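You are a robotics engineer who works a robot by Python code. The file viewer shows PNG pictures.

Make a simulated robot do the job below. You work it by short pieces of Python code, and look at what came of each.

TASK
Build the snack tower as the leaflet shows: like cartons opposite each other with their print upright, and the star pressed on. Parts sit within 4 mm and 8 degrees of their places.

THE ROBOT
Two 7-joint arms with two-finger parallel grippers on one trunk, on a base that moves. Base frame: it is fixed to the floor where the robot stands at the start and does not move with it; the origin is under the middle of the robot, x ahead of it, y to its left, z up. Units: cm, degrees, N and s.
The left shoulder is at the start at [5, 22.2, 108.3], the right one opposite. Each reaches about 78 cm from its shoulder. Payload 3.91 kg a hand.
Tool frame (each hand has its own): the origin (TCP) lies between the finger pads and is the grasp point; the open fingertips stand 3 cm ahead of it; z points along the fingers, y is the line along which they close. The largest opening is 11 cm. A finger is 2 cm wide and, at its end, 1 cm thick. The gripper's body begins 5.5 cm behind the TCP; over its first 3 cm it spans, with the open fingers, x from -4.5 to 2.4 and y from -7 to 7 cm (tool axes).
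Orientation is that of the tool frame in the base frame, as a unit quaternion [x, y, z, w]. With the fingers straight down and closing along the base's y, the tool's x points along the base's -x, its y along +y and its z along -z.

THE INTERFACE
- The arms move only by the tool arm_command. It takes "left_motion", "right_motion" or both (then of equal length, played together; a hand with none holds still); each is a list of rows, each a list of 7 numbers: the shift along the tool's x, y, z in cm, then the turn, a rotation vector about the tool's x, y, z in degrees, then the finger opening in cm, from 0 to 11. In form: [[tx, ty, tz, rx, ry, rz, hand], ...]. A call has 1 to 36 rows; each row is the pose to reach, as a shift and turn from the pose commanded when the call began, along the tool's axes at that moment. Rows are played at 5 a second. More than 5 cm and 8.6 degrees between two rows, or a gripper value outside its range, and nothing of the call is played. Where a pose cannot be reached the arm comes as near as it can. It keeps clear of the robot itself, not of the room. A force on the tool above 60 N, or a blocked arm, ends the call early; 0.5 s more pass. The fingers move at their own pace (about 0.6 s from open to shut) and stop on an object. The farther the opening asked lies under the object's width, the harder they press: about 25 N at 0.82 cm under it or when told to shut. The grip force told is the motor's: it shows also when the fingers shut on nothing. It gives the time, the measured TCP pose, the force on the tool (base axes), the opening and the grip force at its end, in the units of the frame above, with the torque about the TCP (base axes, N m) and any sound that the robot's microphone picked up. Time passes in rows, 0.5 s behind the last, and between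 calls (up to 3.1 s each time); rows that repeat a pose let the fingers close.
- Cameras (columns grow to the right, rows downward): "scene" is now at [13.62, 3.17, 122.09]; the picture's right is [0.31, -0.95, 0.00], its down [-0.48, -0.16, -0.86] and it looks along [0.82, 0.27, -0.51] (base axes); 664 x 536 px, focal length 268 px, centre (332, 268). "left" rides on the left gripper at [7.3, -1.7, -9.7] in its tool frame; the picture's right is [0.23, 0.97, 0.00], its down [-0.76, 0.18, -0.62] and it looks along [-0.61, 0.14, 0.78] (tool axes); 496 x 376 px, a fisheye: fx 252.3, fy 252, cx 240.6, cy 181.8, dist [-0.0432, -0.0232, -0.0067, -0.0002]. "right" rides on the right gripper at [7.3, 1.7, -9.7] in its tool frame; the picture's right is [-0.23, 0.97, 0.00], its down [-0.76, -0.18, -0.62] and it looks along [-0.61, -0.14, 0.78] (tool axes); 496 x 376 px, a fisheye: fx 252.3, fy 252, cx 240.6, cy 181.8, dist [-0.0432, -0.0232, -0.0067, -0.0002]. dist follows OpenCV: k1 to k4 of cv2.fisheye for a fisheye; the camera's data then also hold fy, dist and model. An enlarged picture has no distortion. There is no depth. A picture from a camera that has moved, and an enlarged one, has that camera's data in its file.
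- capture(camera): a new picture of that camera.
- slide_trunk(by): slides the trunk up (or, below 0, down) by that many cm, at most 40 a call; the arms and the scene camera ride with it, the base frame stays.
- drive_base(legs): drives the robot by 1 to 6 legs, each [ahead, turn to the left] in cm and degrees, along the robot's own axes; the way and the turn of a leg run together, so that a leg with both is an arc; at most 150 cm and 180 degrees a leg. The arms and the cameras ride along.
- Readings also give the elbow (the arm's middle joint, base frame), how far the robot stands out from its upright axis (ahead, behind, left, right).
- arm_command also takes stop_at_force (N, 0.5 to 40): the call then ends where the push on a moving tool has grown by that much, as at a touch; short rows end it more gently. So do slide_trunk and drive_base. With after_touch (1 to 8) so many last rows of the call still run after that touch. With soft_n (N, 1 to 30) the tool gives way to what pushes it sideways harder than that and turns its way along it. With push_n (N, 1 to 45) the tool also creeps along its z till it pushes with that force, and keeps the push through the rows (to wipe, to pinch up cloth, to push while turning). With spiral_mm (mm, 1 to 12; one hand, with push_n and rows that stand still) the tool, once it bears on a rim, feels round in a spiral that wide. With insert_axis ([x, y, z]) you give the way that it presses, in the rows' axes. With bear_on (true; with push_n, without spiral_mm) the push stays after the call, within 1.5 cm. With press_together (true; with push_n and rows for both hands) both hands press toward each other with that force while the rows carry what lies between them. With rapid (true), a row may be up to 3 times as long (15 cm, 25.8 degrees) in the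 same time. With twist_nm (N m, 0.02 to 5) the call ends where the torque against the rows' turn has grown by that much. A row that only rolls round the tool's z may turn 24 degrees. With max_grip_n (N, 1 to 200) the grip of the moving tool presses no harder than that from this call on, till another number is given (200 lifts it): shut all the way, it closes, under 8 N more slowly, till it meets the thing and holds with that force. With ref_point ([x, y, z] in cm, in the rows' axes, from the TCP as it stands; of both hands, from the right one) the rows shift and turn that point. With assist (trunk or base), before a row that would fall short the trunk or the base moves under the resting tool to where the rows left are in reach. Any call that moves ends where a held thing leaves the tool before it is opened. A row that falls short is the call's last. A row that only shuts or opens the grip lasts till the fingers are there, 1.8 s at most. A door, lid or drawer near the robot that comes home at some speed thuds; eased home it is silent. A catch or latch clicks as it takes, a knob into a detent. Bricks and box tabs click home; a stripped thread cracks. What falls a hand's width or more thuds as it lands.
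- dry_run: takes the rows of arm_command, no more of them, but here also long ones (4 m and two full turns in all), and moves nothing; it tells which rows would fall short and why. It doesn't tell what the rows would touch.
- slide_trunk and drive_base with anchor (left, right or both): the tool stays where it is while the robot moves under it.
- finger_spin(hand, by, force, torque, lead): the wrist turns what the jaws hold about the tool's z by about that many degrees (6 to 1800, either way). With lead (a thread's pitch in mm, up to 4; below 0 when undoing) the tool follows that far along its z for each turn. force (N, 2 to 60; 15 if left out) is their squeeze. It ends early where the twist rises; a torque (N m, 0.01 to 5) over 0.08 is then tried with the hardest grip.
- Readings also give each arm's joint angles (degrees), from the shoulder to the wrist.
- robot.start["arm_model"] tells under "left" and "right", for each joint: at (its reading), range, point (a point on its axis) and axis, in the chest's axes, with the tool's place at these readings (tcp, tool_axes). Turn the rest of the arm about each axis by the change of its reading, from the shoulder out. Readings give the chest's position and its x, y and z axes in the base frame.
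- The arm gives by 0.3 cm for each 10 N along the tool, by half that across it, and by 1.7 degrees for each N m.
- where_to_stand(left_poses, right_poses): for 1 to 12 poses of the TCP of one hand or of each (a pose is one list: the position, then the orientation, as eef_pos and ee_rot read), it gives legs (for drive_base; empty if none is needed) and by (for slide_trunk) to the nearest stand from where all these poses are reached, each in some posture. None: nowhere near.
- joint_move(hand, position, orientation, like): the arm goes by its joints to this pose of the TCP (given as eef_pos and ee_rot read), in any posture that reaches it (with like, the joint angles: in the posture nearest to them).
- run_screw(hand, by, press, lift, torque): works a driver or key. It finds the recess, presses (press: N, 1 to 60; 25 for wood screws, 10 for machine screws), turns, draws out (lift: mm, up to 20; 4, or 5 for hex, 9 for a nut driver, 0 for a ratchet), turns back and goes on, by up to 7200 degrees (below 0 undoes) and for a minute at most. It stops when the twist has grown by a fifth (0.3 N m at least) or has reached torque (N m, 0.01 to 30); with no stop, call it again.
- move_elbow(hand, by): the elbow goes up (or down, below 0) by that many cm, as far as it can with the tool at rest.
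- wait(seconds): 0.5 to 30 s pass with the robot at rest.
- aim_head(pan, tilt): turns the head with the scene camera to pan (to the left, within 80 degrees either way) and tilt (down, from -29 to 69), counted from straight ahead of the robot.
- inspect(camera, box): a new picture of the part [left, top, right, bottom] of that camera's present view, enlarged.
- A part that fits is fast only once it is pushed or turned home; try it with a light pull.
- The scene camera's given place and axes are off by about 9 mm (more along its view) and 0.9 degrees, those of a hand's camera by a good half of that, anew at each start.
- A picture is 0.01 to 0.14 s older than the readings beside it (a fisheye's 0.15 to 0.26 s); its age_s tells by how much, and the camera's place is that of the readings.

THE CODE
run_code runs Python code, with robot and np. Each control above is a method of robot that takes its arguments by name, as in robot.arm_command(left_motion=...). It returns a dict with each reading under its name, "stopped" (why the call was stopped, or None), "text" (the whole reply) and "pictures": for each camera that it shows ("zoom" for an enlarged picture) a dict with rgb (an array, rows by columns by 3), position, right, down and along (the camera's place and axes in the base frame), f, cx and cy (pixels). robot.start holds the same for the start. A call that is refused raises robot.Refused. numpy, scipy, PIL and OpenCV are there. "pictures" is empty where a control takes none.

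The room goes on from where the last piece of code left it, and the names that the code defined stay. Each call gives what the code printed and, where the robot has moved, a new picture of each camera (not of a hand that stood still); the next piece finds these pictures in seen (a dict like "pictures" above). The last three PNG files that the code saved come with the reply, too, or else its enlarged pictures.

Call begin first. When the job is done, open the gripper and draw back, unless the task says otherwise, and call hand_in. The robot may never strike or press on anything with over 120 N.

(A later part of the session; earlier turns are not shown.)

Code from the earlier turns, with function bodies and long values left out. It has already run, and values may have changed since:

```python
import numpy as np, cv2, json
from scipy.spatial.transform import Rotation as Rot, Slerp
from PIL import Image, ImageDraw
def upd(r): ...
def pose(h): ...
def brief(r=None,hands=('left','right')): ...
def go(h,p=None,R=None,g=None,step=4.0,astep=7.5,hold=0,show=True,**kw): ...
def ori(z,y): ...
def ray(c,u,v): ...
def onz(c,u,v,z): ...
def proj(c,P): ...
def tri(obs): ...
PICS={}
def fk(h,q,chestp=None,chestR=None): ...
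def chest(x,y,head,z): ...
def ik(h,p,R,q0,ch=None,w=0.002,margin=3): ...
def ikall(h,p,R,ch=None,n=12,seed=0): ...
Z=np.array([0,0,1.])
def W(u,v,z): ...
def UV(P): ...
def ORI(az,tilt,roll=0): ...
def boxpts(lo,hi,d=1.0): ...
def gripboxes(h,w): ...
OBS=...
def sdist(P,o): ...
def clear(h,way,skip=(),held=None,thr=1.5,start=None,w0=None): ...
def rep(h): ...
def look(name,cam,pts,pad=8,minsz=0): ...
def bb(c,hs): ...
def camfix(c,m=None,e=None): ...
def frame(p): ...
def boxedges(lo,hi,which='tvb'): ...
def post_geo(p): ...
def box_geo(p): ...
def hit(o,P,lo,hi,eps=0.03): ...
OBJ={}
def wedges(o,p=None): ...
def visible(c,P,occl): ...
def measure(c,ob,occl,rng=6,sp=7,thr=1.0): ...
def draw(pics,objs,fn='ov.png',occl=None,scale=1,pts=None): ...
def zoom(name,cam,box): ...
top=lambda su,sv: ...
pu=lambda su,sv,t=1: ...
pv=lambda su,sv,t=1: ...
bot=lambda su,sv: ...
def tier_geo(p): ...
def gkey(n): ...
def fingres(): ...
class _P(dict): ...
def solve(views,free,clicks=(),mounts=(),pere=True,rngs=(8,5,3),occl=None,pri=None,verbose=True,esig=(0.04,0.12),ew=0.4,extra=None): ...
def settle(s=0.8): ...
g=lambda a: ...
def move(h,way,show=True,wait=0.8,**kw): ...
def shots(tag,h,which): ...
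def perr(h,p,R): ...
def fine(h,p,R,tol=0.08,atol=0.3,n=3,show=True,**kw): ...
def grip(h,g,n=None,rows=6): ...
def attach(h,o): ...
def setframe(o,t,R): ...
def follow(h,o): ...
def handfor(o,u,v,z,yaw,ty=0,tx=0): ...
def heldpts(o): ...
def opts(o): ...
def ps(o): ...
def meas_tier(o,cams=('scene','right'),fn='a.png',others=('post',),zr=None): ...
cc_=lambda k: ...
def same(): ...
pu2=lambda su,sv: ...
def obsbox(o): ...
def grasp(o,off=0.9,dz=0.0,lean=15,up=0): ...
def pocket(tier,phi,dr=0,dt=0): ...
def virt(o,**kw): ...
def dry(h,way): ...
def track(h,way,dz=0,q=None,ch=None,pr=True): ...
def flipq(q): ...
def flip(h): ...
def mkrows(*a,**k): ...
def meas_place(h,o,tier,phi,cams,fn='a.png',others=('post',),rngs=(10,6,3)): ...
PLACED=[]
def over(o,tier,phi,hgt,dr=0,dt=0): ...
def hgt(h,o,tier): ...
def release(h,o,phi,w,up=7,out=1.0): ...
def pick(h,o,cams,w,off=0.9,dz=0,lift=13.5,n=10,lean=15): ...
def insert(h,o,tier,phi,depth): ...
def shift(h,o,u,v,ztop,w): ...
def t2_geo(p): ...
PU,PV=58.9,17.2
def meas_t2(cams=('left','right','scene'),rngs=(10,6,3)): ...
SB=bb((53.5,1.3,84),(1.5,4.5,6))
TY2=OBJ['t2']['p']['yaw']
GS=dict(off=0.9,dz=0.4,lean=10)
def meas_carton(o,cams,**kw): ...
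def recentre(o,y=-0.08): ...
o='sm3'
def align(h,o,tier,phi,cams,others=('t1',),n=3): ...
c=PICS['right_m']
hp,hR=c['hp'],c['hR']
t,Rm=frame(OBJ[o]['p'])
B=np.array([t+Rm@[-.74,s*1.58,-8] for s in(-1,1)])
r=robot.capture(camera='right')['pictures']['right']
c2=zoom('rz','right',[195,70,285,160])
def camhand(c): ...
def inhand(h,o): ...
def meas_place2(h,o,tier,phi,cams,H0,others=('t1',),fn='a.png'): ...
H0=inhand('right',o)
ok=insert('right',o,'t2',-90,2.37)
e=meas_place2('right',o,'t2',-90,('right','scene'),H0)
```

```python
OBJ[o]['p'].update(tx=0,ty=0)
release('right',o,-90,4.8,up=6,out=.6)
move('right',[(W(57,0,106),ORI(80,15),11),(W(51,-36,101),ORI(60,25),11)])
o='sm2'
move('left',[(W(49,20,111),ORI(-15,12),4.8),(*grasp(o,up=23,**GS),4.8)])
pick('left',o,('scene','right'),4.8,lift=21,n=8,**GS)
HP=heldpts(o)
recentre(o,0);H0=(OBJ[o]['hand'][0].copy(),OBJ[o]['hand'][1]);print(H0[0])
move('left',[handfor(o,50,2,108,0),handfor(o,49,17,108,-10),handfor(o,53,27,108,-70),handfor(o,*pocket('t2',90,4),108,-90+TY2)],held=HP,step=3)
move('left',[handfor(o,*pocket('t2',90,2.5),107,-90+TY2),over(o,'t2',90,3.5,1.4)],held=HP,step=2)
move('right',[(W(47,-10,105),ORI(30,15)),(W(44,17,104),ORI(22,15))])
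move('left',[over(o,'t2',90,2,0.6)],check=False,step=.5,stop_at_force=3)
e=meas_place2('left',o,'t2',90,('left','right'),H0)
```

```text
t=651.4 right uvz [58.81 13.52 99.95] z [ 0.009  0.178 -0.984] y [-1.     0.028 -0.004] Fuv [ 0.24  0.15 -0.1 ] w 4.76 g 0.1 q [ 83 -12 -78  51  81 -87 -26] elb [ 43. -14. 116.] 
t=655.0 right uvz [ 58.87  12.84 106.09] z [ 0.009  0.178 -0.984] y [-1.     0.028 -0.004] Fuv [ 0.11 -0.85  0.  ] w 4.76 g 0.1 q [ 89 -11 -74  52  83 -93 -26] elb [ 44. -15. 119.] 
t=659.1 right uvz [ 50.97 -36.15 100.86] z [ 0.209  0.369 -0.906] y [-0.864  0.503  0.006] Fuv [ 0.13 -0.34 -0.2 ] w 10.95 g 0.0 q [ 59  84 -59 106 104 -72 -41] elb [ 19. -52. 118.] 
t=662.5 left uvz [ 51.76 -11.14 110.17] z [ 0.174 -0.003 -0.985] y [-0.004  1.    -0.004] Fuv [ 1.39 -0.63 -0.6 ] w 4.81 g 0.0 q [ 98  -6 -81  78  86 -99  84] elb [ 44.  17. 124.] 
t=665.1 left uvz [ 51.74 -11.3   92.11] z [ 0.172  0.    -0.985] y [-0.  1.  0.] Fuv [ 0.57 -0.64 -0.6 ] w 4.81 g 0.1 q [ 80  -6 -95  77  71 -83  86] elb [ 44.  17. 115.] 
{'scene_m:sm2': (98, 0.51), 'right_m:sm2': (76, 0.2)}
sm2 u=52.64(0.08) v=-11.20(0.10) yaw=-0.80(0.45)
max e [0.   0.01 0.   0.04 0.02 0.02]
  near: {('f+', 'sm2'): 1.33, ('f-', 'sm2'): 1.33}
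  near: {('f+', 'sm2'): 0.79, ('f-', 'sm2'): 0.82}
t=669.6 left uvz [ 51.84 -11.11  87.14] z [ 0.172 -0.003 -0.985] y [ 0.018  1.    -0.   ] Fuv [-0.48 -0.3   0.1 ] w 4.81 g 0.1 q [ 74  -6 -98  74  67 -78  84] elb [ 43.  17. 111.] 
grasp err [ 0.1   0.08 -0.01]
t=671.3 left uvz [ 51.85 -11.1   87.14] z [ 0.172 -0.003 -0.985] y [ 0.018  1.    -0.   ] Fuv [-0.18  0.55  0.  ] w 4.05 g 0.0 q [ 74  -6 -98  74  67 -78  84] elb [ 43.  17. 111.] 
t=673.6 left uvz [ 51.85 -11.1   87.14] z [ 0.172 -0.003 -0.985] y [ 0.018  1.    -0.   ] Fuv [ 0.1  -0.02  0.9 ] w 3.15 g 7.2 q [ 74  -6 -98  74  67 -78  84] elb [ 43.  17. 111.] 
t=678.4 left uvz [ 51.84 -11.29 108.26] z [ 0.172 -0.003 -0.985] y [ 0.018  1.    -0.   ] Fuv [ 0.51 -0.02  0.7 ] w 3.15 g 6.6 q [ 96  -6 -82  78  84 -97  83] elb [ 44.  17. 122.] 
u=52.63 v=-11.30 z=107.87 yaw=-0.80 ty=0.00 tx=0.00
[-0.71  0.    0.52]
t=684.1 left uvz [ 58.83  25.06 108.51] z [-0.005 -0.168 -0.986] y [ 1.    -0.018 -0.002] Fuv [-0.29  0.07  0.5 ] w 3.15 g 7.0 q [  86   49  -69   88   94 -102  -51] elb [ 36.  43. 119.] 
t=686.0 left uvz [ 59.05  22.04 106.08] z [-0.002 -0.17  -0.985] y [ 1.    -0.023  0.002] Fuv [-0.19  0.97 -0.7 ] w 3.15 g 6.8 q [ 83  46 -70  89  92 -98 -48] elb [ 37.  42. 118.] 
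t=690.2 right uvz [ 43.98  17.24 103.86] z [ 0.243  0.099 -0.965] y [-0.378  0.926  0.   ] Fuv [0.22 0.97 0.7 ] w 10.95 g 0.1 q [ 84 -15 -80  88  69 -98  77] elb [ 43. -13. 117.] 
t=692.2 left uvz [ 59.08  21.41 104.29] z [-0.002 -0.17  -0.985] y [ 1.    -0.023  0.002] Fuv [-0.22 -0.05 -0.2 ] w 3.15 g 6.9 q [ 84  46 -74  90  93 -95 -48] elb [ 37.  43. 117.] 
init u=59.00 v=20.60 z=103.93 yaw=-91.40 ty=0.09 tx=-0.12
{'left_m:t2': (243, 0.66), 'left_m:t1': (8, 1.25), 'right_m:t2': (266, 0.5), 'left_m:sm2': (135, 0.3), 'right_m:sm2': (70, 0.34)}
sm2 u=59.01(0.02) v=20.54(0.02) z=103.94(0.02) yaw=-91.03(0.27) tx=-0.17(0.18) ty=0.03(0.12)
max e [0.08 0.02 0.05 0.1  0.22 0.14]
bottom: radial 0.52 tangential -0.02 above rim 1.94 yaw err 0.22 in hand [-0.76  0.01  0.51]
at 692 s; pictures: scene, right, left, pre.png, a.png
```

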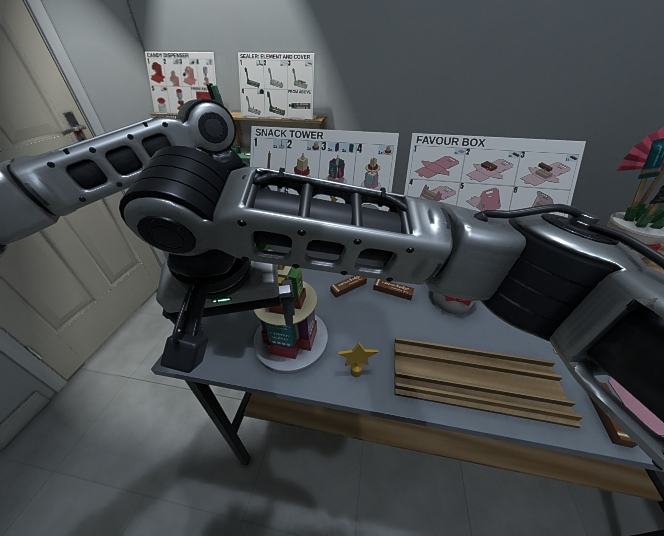

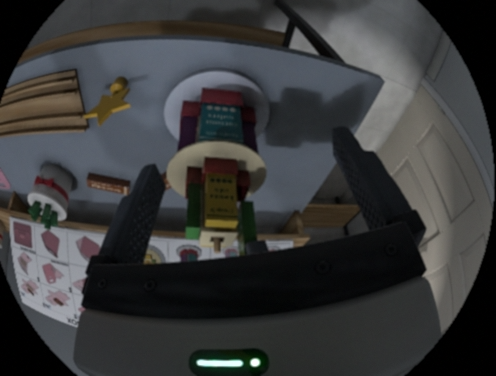

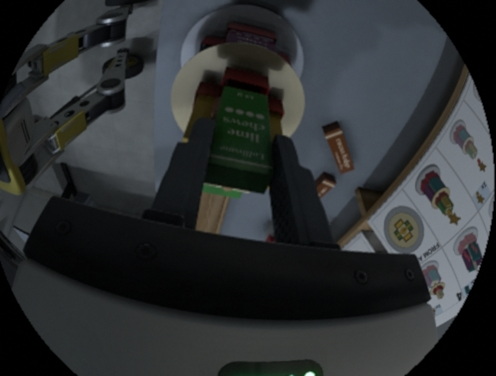

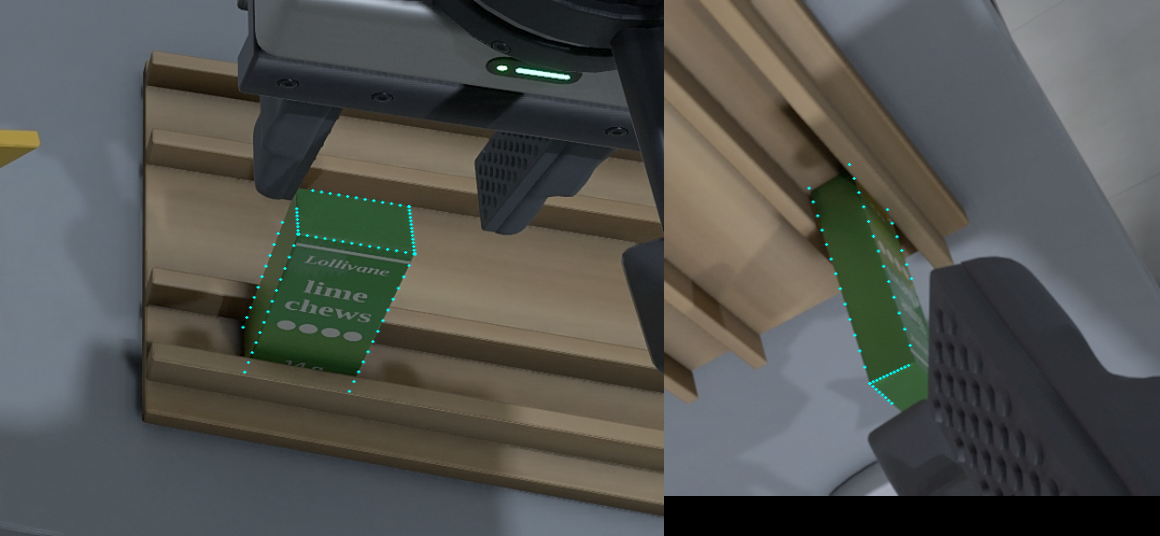

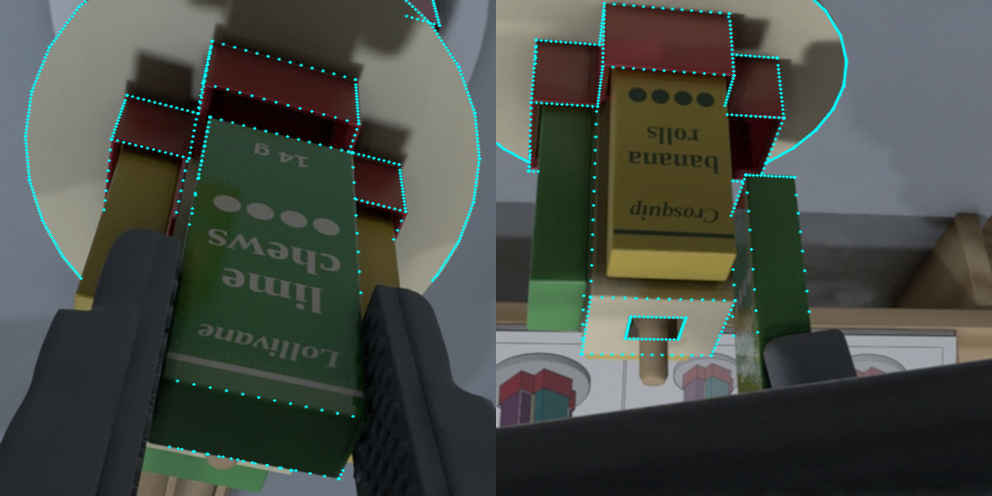

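```python
H0=inhand('left',o)
for i in range(3):
    move('left',[over(o,'t2',90,1.2,0.03),over(o,'t2',90,0.55,0.0)],check=False,step=.25,stop_at_force=3)
    e=meas_place2('left',o,'t2',90,('left','right'),H0,fn='b.png')
    if max(abs(e[0]),abs(e[1]))<0.12: break
if max(abs(e[0]),abs(e[1]))<0.15:
    ok=insert('left',o,'t2',90,2.37);print(ok)
    e=meas_place2('left',o,'t2',90,('left','right'),H0)
```

```text
t=694.9 left uvz [ 59.12  20.94 102.84] z [-0.002 -0.17  -0.985] y [ 1.    -0.023  0.002] Fuv [-0.15  0.24 -0.2 ] w 3.15 g 7.3 q [ 82  46 -74  90  92 -93 -47] elb [ 37.  42. 117.] 
init u=59.01 v=20.16 z=102.42 yaw=-91.00 ty=-0.21 tx=-0.08
{'left_m:t2': (270, 0.7), 'left_m:t1': (4, 0.62), 'right_m:t2': (289, 0.55), 'left_m:sm2': (152, 0.44), 'right_m:sm2': (70, 0.61)}
sm2 u=58.98(0.02) v=20.13(0.02) z=102.45(0.02) yaw=-90.93(0.28) tx=-0.26(0.14) ty=-0.26(0.12)
max e [0.06 0.08 0.07 0.18 0.14 0.17]
bottom: radial 0.06 tangential 0.02 above rim 0.44 yaw err 0.32 in hand [-0.76 -0.02  0.5 ]
t=698.7 left uvz [ 58.92  20.95 101.43] z [ 0.006 -0.168 -0.986] y [ 0.999 -0.031  0.012] Fuv [-0.31 -0.03  0.4 ] w 3.15 g 6.5 q [ 81  46 -75  91  90 -91 -48] elb [ 37.  42. 116.] 
height over rim -0.97
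t=701.6 left uvz [ 59.13  20.82 100.02] z [-0.001 -0.172 -0.985] y [ 1.    -0.03   0.004] Fuv [-0.02 -0.1   1.  ] w 3.15 g 6.9 q [ 79  46 -75  90  90 -90 -48] elb [ 37.  42. 116.] stopped in row 12 (left hand): the force on the tool changed by as much as was asked; the commanded pose now lies on the row's line, as far along as the tool got stopped in row 12 (left hand): the force on the tool changed by as much as was asked; the commanded pose now lies on the row's line, as far along as the tool got
t=702.4 left uvz [ 59.13  20.83 100.02] z [-0.001 -0.172 -0.985] y [ 1.    -0.03   0.004] Fuv [-0.25 -1.07 -0.4 ] w 3.15 g 7.0 q [ 79  46 -75  90  90 -90 -48] elb [ 37.  42. 116.] 
height over rim -2.38
True
init u=59.27 v=19.89 z=99.58 yaw=-91.35 ty=-0.02 tx=0.07
{'left_m:t2': (125, 0.64), 'left_m:t1': (4, 1.21), 'right_m:t2': (297, 0.59), 'left_m:sm2': (82, 0.14), 'right_m:sm2': (16, 0.32)}
sm2 u=59.18(0.03) v=19.96(0.02) z=99.64(0.02) yaw=-91.27(0.31) tx=0.08(0.22) ty=0.05(0.17)
max e [0.03 0.02 0.03 0.06 0.07 0.15]
bottom: radial -0.06 tangential -0.24 above rim -2.36 yaw err -0.02 in hand [-0.71 -0.07  0.43]
at 702 s; pictures: scene, left, b.png, a.png
```

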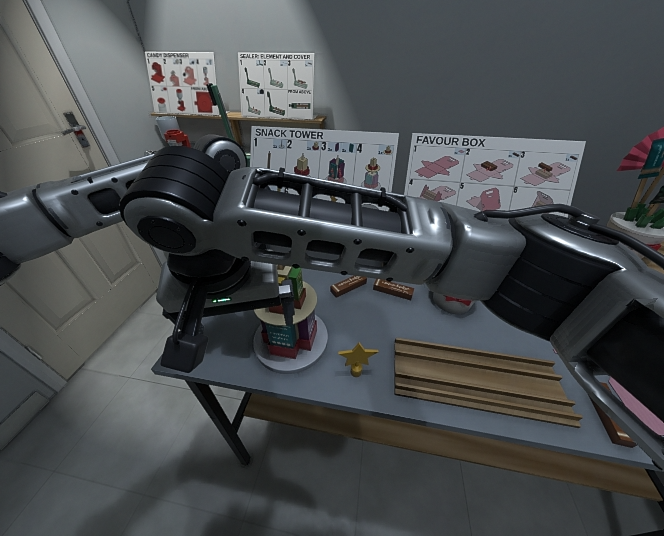

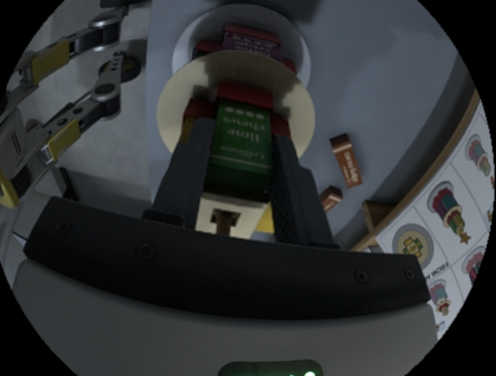

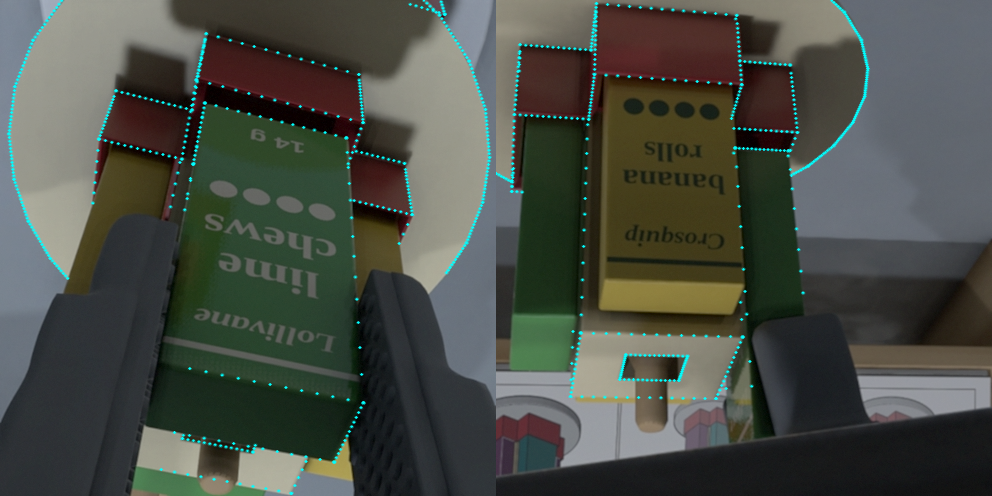

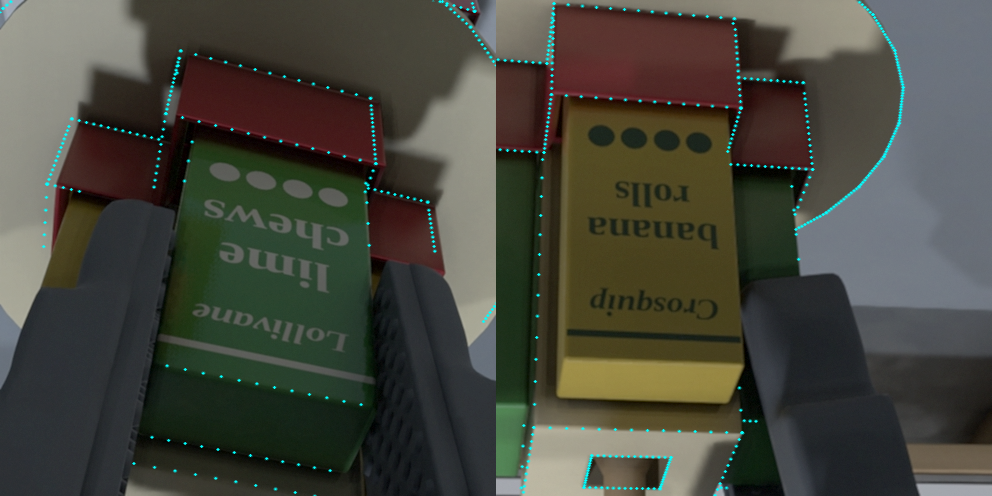

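```python
OBJ[o]['p'].update(tx=0,ty=0,u=58.96)
release('left',o,90,4.8,up=6,out=.6)
move('left',[(W(57,32,107),ORI(-80,30),11)])
move('right',[(W(44,2,101),ORI(15,10)),(W(46,0.5,95),ORI(10,10))])
look('R_star1','right',SB,pad=4);look('S_star1','scene',SB,pad=4)
move('right',[(W(49,-5,96),ORI(50,15)),(W(53,-8,92),ORI(88,25))])
look('R_star2','right',SB,pad=4)
PINB=bb((PU,PV,100.5),(2,2,2))
look('L_pin','left',PINB,minsz=83);look('S_pin','scene',PINB,minsz=100)
draw(['R_star1','R_star2'],[],'a.png',scale=1.5)
draw(['S_star1','L_star'],[],'b.png',scale=1.5)
draw(['L_pin','S_pin'],['t2'],'c.png',scale=1.5,occl=['t2']+PLACED)
```

```text
t=704.0 left uvz [ 59.13  20.82 100.02] z [-0.001 -0.172 -0.985] y [ 1.    -0.03   0.004] Fuv [-0.27 -1.17  0.1 ] w 4.77 g 0.1 q [ 79  46 -75  90  90 -90 -48] elb [ 37.  42. 116.] 
t=707.6 left uvz [ 59.03  21.27 106.15] z [-0.001 -0.172 -0.985] y [ 1.    -0.03   0.004] Fuv [ 0.97  0.19 -0.1 ] w 4.77 g 0.1 q [ 85  46 -72  89  93 -98 -48] elb [ 37.  42. 118.] 
t=709.7 left uvz [ 56.8   32.21 106.94] z [ 0.093 -0.486 -0.869] y [0.983 0.181 0.004] Fuv [-0.41 -0.01  0.8 ] w 10.96 g 0.1 q [ 75  67 -62  89 109 -88 -57] elb [ 28.  49. 117.] 
t=712.1 right uvz [46.    0.26 95.26] z [ 0.17   0.026 -0.985] y [-0.18   0.984 -0.005] Fuv [-0.69 -0.76 -0.1 ] w 10.95 g 0.0 q [ 75  17 -87 112  66 -94  83] elb [ 43. -29. 112.] 
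t=715.7 right uvz [52.94 -7.79 91.72] z [ 0.015  0.427 -0.904] y [-0.999  0.038  0.001] Fuv [-0.39  0.09 -0.1 ] w 10.95 g 0.1 q [ 71  41 -86 102  86 -63 -30] elb [ 37. -41. 112.]
at 716 s; pictures: scene, right, left, a.png, b.png, c.png
```

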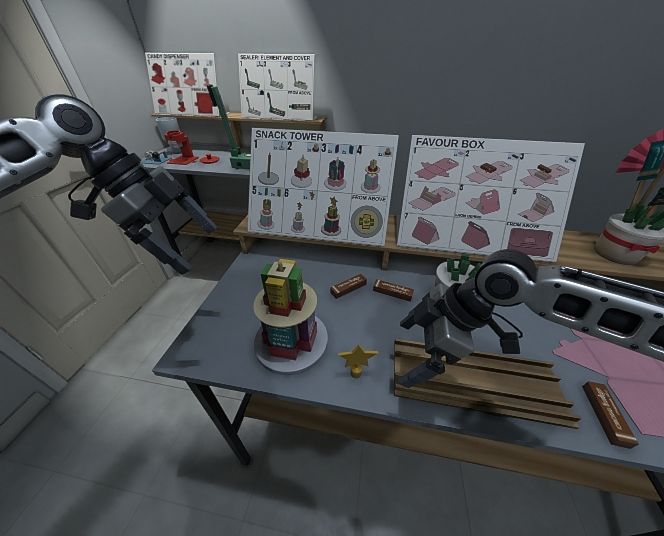

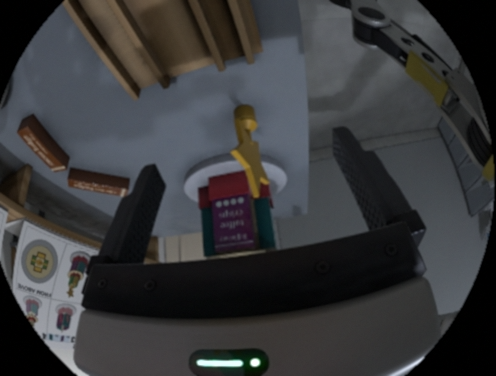

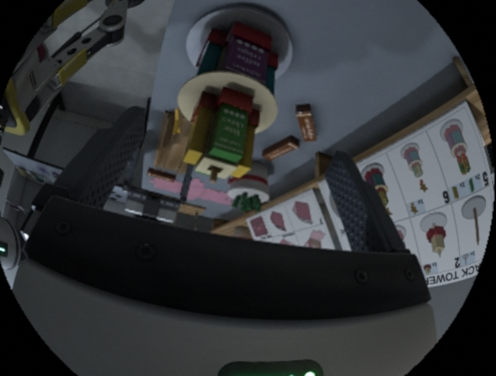

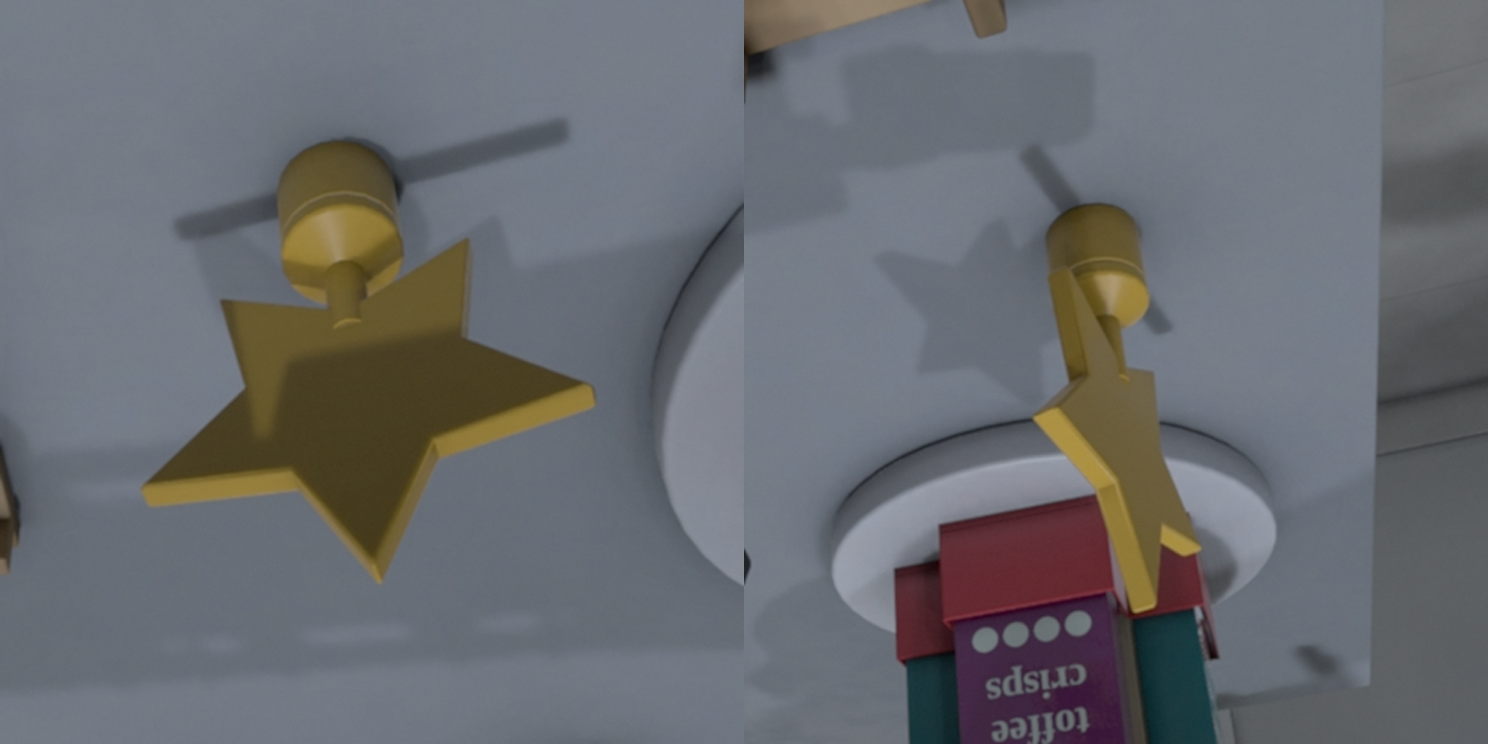

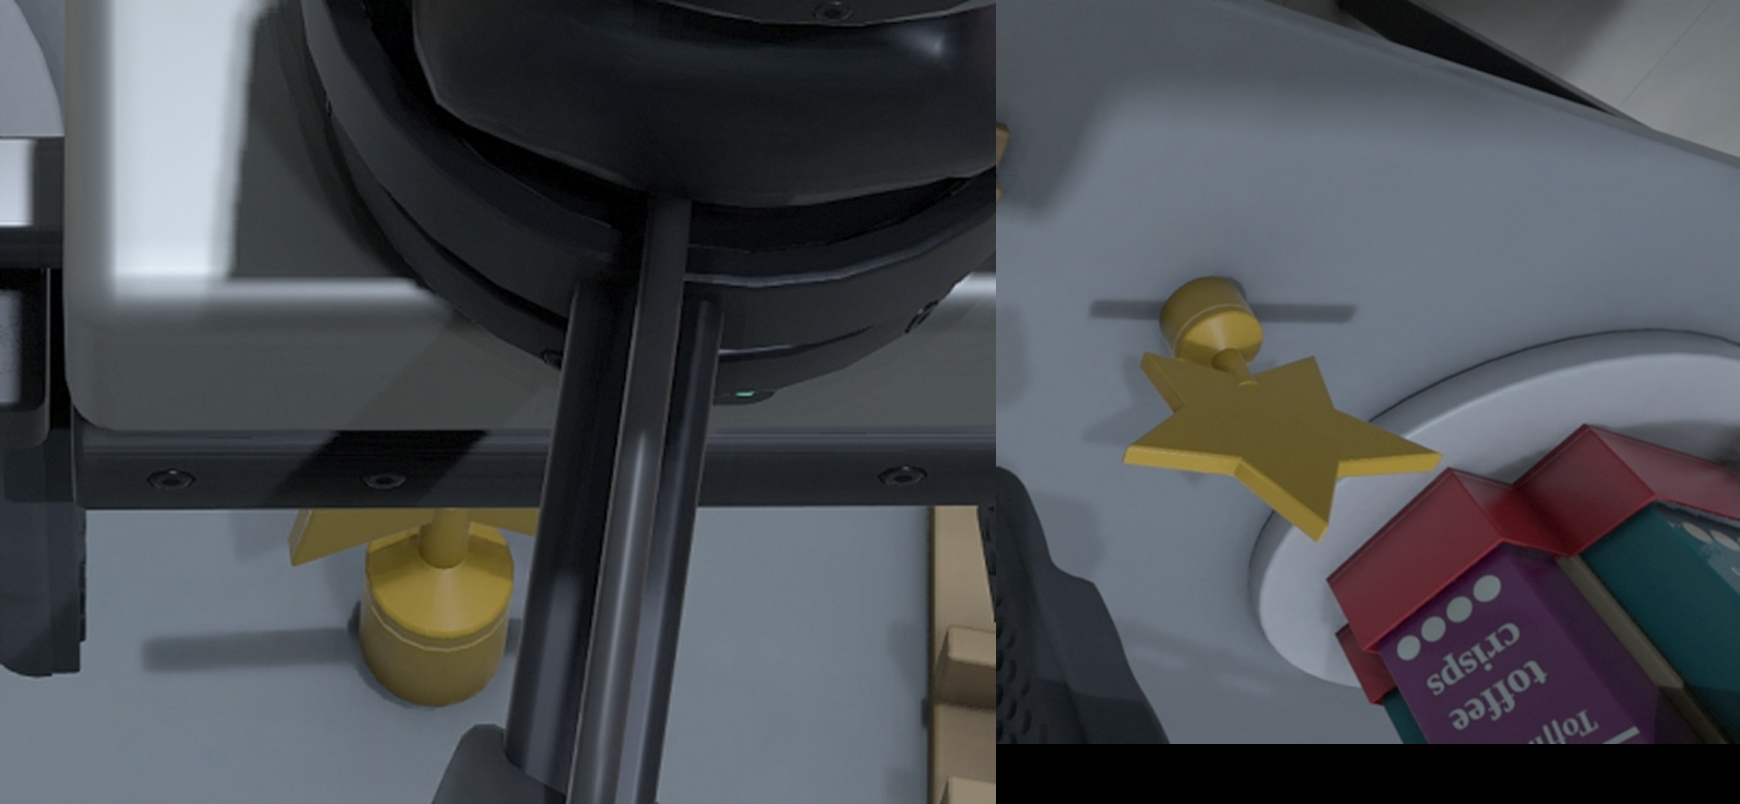

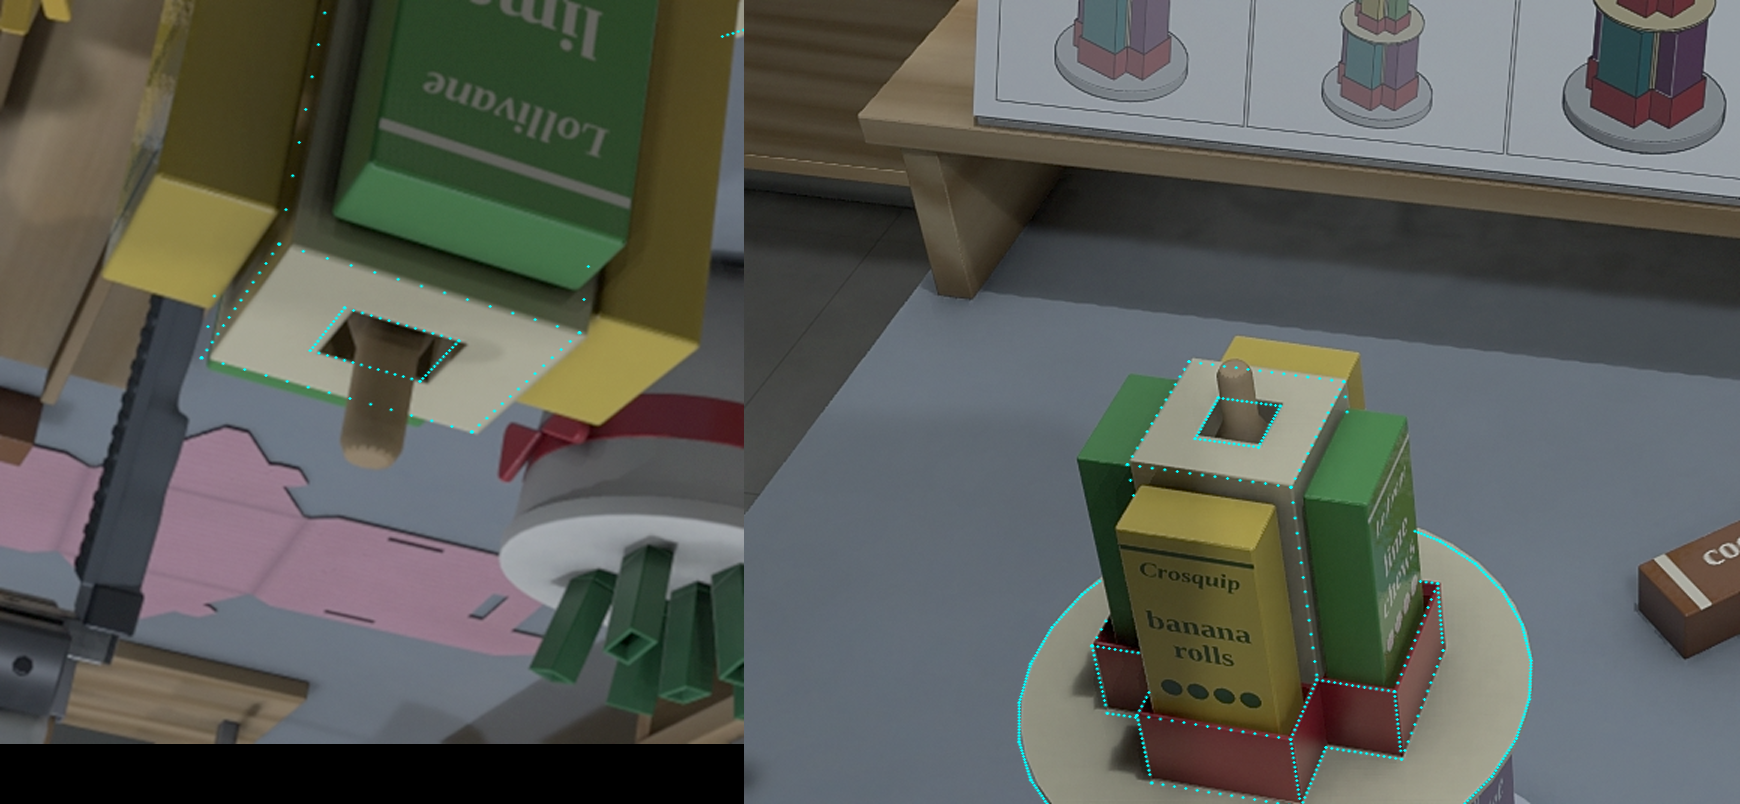

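```python
def starv(p,i,s):
    r=p['Ro'] if i%2==0 else p['Ri'];a=np.radians(36*i);return (s*p['t']/2,r*np.sin(a),p['hc']+r*np.cos(a))
def star_geo(az=None):
    def g(p):
        E=[]
        if az is None: faces=(-1,1)
        else: faces=(-1,) if np.cos(az)<0 else (1,)
        for s in faces: E+=[(starv(p,i,s),starv(p,i+1,s)) for i in range(10) if i not in(4,5)]
        if az is not None:
            rc=p['rc'];n=np.array([-np.sin(az),np.cos(az)])
            for s in(-1,1): E.append(((*(s*rc*n),0.15),(*(s*rc*n),p['hk'])))
            a=az+np.radians(np.arange(-75,76,37.5));C=np.c_[rc*np.cos(a),rc*np.sin(a),0*a];E+=[(tuple(C[i]),tuple(C[i+1])) for i in range(len(C)-1)]
        k=p['rc']*.69
        return np.array(E),[((-k,-k,0),(k,k,p['hk'])),((-p['t']/2,-1.3,p['hc']-1.3),(p['t']/2,1.3,p['hc']+1.3))]
    return g
def pin_geo(az):
    def g(p):
        n=np.array([-np.sin(az),np.cos(az)])*p['rp'];return np.array([((*(s*n),-1.3),(*(s*n),-.25)) for s in(-1,1)]),[]
    return g
def viewobj(base,pic,gf):
    t,Rm=frame(OBJ[base]['p']);d=(np.array(PICS[pic]['position'])-t)@Rm;n=base+'@'+pic
    OBJ[n]=dict(geo=gf(np.arctan2(d[1],d[0])),p=OBJ[base]['p']);return (pic,n)
OBJ['star']=dict(geo=star_geo(),p=dict(u=53,v=1.3,z=78,yaw=10,t=.5,Ro=4,Ri=1.8,hc=6.8,rc=1.2,hk=2.0))
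sv=lambda i,s=-1:(lambda p:starv(p,i,s))
CS={'R_star1':[(0,-1,373,560),(2,-1,593,387),(4,-1,467,239),(6,-1,221,300),(8,-1,142,487),(1,-1,433,440),(9,-1,290,467),(3,-1,462,338),(7,-1,246,388)],
'L_star':[(0,-1,332,525),(2,-1,446,455),(4,-1,318,357),(6,-1,154,353),(8,-1,132,447),(1,-1,342,461),(9,-1,242,459)],
'R_star2':[(8,-1,313,407),(8,1,290,416),(0,-1,412,607),(0,1,388,614),(2,-1,458,548),(6,-1,326,268)]}
ck=[(n,'star',sv(i,s),np.array([a,b])/1.5) for n in CS for i,s,a,b in CS[n]]
solve([],{'star':['u','v','yaw','t','Ro','Ri','hc']},ck,rngs=(0,))
V=[viewobj('star',n,star_geo) for n in('R_star1','R_star2','L_star','S_star')]
solve(V,{'star':['u','v','z','yaw','t','Ro','Ri','hc','rc']},ck,rngs=(8,5,3))
def drawv(V,others=(),fn='a.png',occl=None,scale=1):
    ims=[]
    for n in dict.fromkeys(v[0] for v in V):
        draw([n],[v[1] for v in V if v[0]==n]+list(others),'_t.png',occl=occl,scale=scale);ims.append(np.array(Image.open('_t.png')))
    import os;os.remove('_t.png')
    Hm=max(i.shape[0] for i in ims);Image.fromarray(np.hstack([np.pad(i,((0,Hm-i.shape[0]),(0,0),(0,0))) for i in ims])).save(fn)
drawv(V[:3],fn='a.png')
OBJ['pin']=dict(geo=pin_geo(0),p=dict(u=58.95,v=17.25,z=101.75,rp=.36))
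OC=['t2']+PLACED
solve([(n,'t2') for n in('L_pin','S_pin')],{},rngs=(12,6,3),occl=OC)
VP=[viewobj('pin',n,pin_geo) for n in('L_pin','S_pin')]
solve(VP+[(n,'t2') for n in('L_pin','S_pin')],{'pin':['u','v','rp']},rngs=(6,4,3),occl=OC)
print(UV(tri([(camfix(PICS['L_pin']),371/1.5,457/1.5),(camfix(PICS['S_pin']),(1235-744)/1.5,367/1.5)])[0]))
drawv(VP,['t2'],'b.png',occl=OC,scale=1.5)
```

```text
{'click:R_star1': [2.4, 1.7, 0.4, 0.7, 0.4, 1.0, 2.3, 0.8, 0.3], 'click:L_star': [0.7, 0.7, 0.5, 2.7, 1.6, 1.1, 2.1], 'click:R_star2': [0.9, 1.1, 1.3, 1.6, 1.6, 0.8]}
star u=53.65(0.05) v=1.42(0.06) yaw=13.01(0.28) t=0.54(0.04) Ro=4.07(0.02) Ri=2.05(0.02) hc=6.26(0.07)
max e [0.02 0.03 0.02 0.12 0.09 0.04]
{'R_star1:star@R_star1': (118, 0.47), 'R_star2:star@R_star2': (80, 0.5), 'L_star:star@L_star': (76, 0.28), 'S_star:star@S_star': (110, 0.65), 'click:R_star1': [2.1, 2.2, 0.6, 0.6, 0.4, 1.3, 2.2, 1.1, 0.3], 'click:L_star': [0.4, 0.4, 0.9, 2.5, 1.9, 1.1, 2.3], 'click:R_star2': [1.0, 1.2, 1.7, 2.0, 1.2, 0.7]}
star u=53.64(0.05) v=1.43(0.05) z=78.00(0.09) yaw=13.17(0.16) t=0.54(0.03) Ro=4.07(0.02) Ri=2.05(0.01) hc=6.25(0.05) rc=1.18(0.02)
max e [0.02 0.03 0.02 0.12 0.08 0.04]
{'L_pin:t2': (137, 0.83), 'S_pin:t2': (248, 0.27)}
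max e [0.05 0.   0.   0.06 0.14 0.09]
{'L_pin:pin@L_pin': (14, 0.04), 'S_pin:pin@S_pin': (6, 0.32), 'L_pin:t2': (137, 0.78), 'S_pin:t2': (248, 0.27)}
pin u=58.88(0.02) v=17.22(0.04) rp=0.39(0.01)
max e [0.05 0.   0.   0.06 0.14 0.09]
[ 58.91  17.21 101.64]
at 716 s; pictures: a.png, b.png
```

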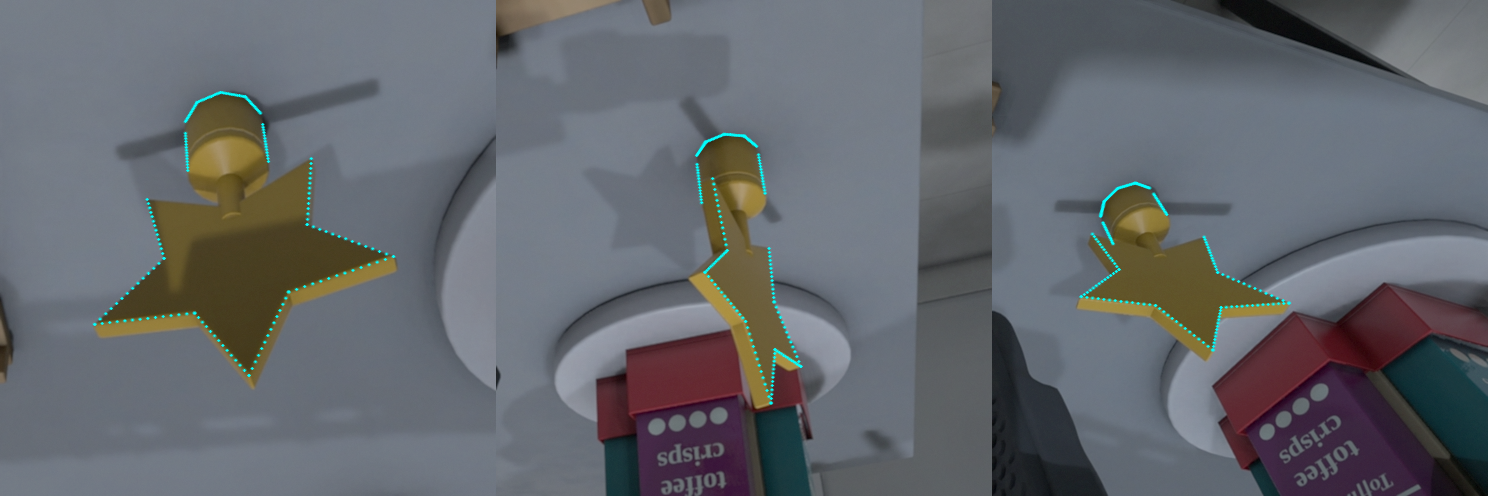

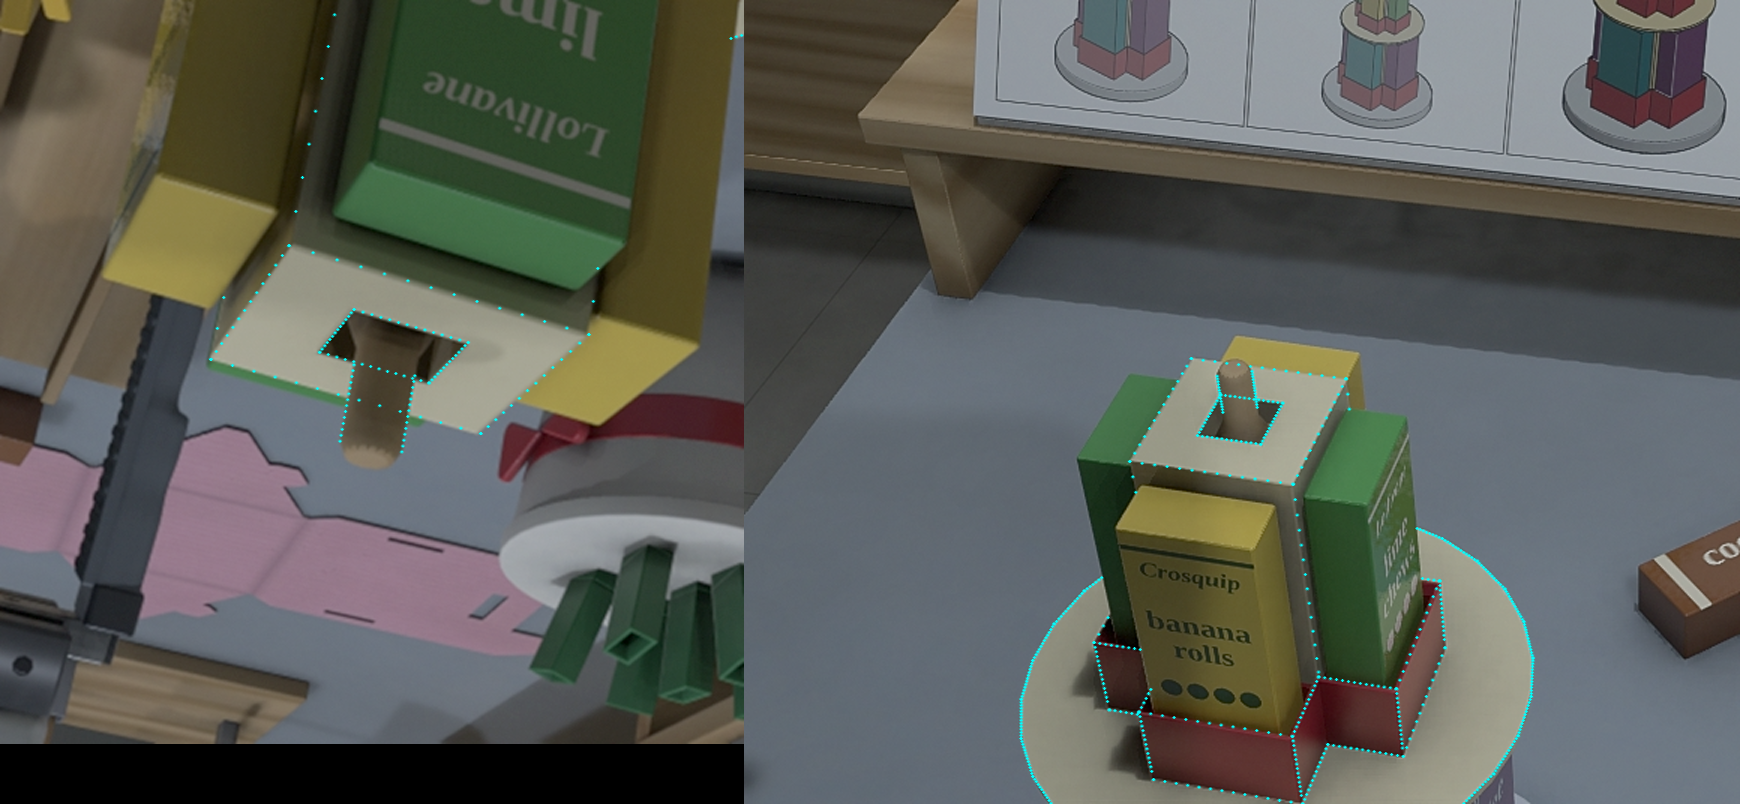

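```python
ST=OBJ['star']['p'];OBS['star']=((ST['u'],ST['v'],84.6),(.3,3.9,3.75),ST['yaw']);OBS['starcap']=((ST['u'],ST['v'],79.3),(1.2,1.2,1.3),0)
Rg=ORI(ST['yaw']-90,0);pg=W(ST['u'],ST['v'],86.2)
move('right',[(W(51,-20,95),ORI(90,35))])
t,Rm=frame(ST);OBJ['star']['hand']=(Rg.inv().apply(t-pg),Rg.inv()*Rot.from_matrix(Rm))
way=[(W(50,25,112),ORI(-80,10),4),(pg+24*Z,Rg,4),(pg+7*Z,Rg,4)]
print(dry('left',way+[(pg,Rg),(pg+27*Z,Rg),handfor('star',58.9,17.22,104,TY2),handfor('star',58.9,17.22,100,TY2)]))
move('left',way)
def meas_star(cams,keys,fn='a.png',rngs=(14,8,4,3),pri=None):
    V=[]
    for cam in cams:
        n=cam+'_m';look(n,cam,np.vstack([opts('star'),bb((ST['u'],ST['v'],ST['z']),(1.3,1.3,.3))]),minsz=83);V.append(viewobj('star',n,star_geo))
    solve(V,{'star':list(keys)},rngs=rngs,pri=pri);drawv(V,fn=fn)
meas_star(('left','right','scene'),('u','v','yaw'))
```

```text
t=717.7 right uvz [ 51.04 -19.98  95.13] z [ 0.004  0.573 -0.82 ] y [-1.     0.006 -0.001] Fuv [-0.28 -0.34 -0.1 ] w 10.95 g 0.1 q [ 66  65 -78 107 106 -62 -57] elb [ 28. -48. 114.] 
every row is in reach
t=722.1 left uvz [53.62  1.3  93.15] z [-0.003 -0.006 -1.   ] y [ 0.975  0.222 -0.004] Fuv [0.52 0.91 0.1 ] w 4.55 g 0.0 q [ 82  16 -93  89  82 -85  -3] elb [ 44.  28. 115.] 
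{'left_m:star@left_m': (123, 0.3), 'right_m:star@right_m': (106, 0.51), 'scene_m:star@scene_m': (78, 0.63)}
star u=53.69(0.04) v=1.53(0.05) yaw=13.32(0.14)
max e [0.01 0.03 0.01 0.15 0.04 0.07]
at 722 s; pictures: scene, right, left, a.png
```

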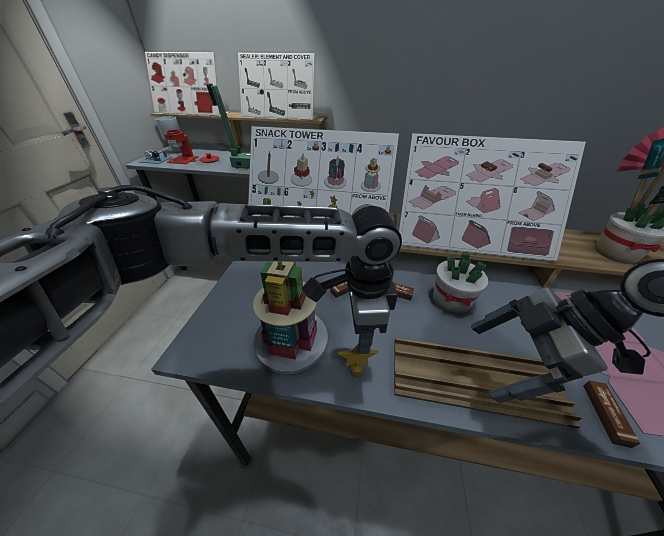

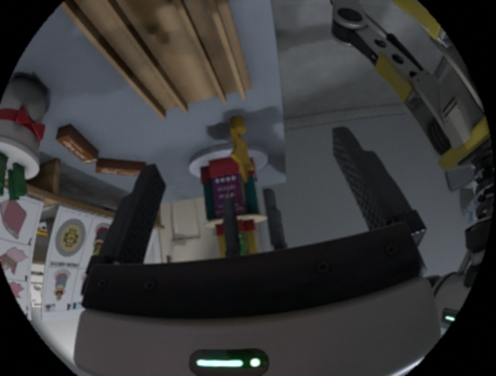

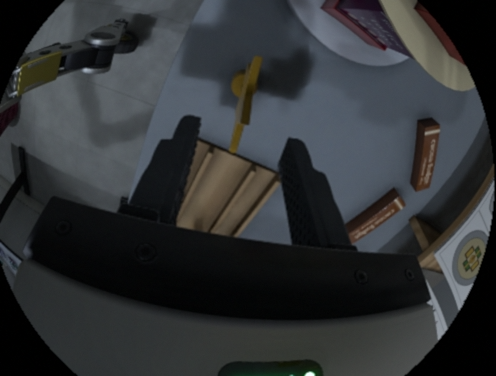

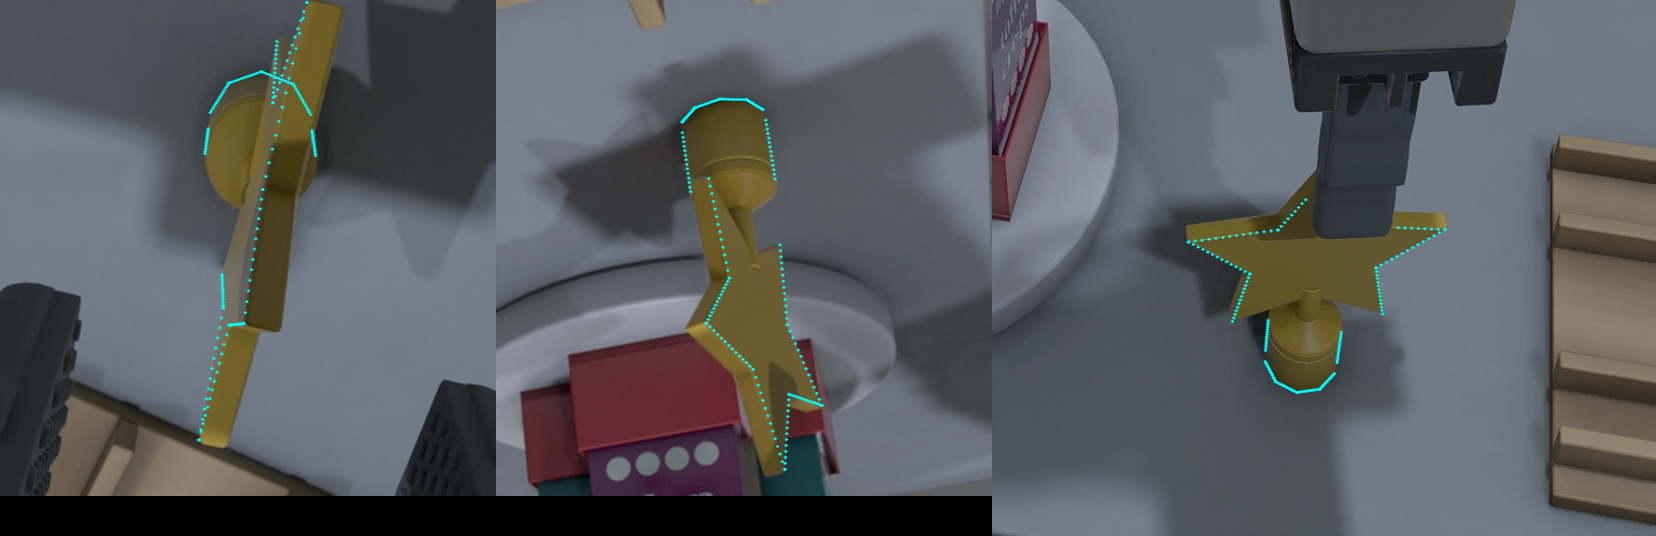

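```python
OBS['star']=((ST['u'],ST['v'],84.6),(.3,3.9,3.75),ST['yaw'])
Rg=ORI(ST['yaw']-90,0);pg=W(ST['u'],ST['v'],86.2)
grip('left',3,200,3)
r=move('left',[(pg,Rg,3)],step=.7,stop_at_force=3)
print(UV(pg))
meas_star(('left','right','scene'),('u','v','yaw'))
print('star in hand',inhand('left','star')[0],inhand('left','star')[1].as_euler('ZYX',degrees=True))
```

```text
t=723.4 left uvz [53.62  1.3  93.15] z [-0.003 -0.006 -1.   ] y [ 0.975  0.222 -0.004] Fuv [-0.19 -1.29  0.5 ] w 3.02 g 0.0 q [ 82  16 -93  89  82 -85  -3] elb [ 44.  28. 115.] 
  near: {('f+', 'star'): 1.09, ('f-', 'star'): 1.2, ('fb+', 'star'): 1.2, ('fb-', 'star'): 1.2}
t=727.3 left uvz [53.76  1.71 86.37] z [-0.     0.003 -1.   ] y [0.973 0.232 0.001] Fuv [ 0.2  -0.46 -0.1 ] w 3.02 g 0.0 q [ 75  15 -96  85  76 -79  -4] elb [ 43.  28. 112.] 
[53.69  1.53 86.2 ]
{'left_m:star@left_m': (148, 0.27), 'right_m:star@right_m': (84, 0.75), 'scene_m:star@scene_m': (40, 0.4)}
star u=53.64(0.04) v=1.53(0.05) yaw=13.34(0.15)
max e [0.02 0.03 0.01 0.11 0.11 0.01]
star in hand [-0.05 -0.13  8.37] [ 90.09  -0.08 179.92]
at 727 s; pictures: scene, left, a.png
```

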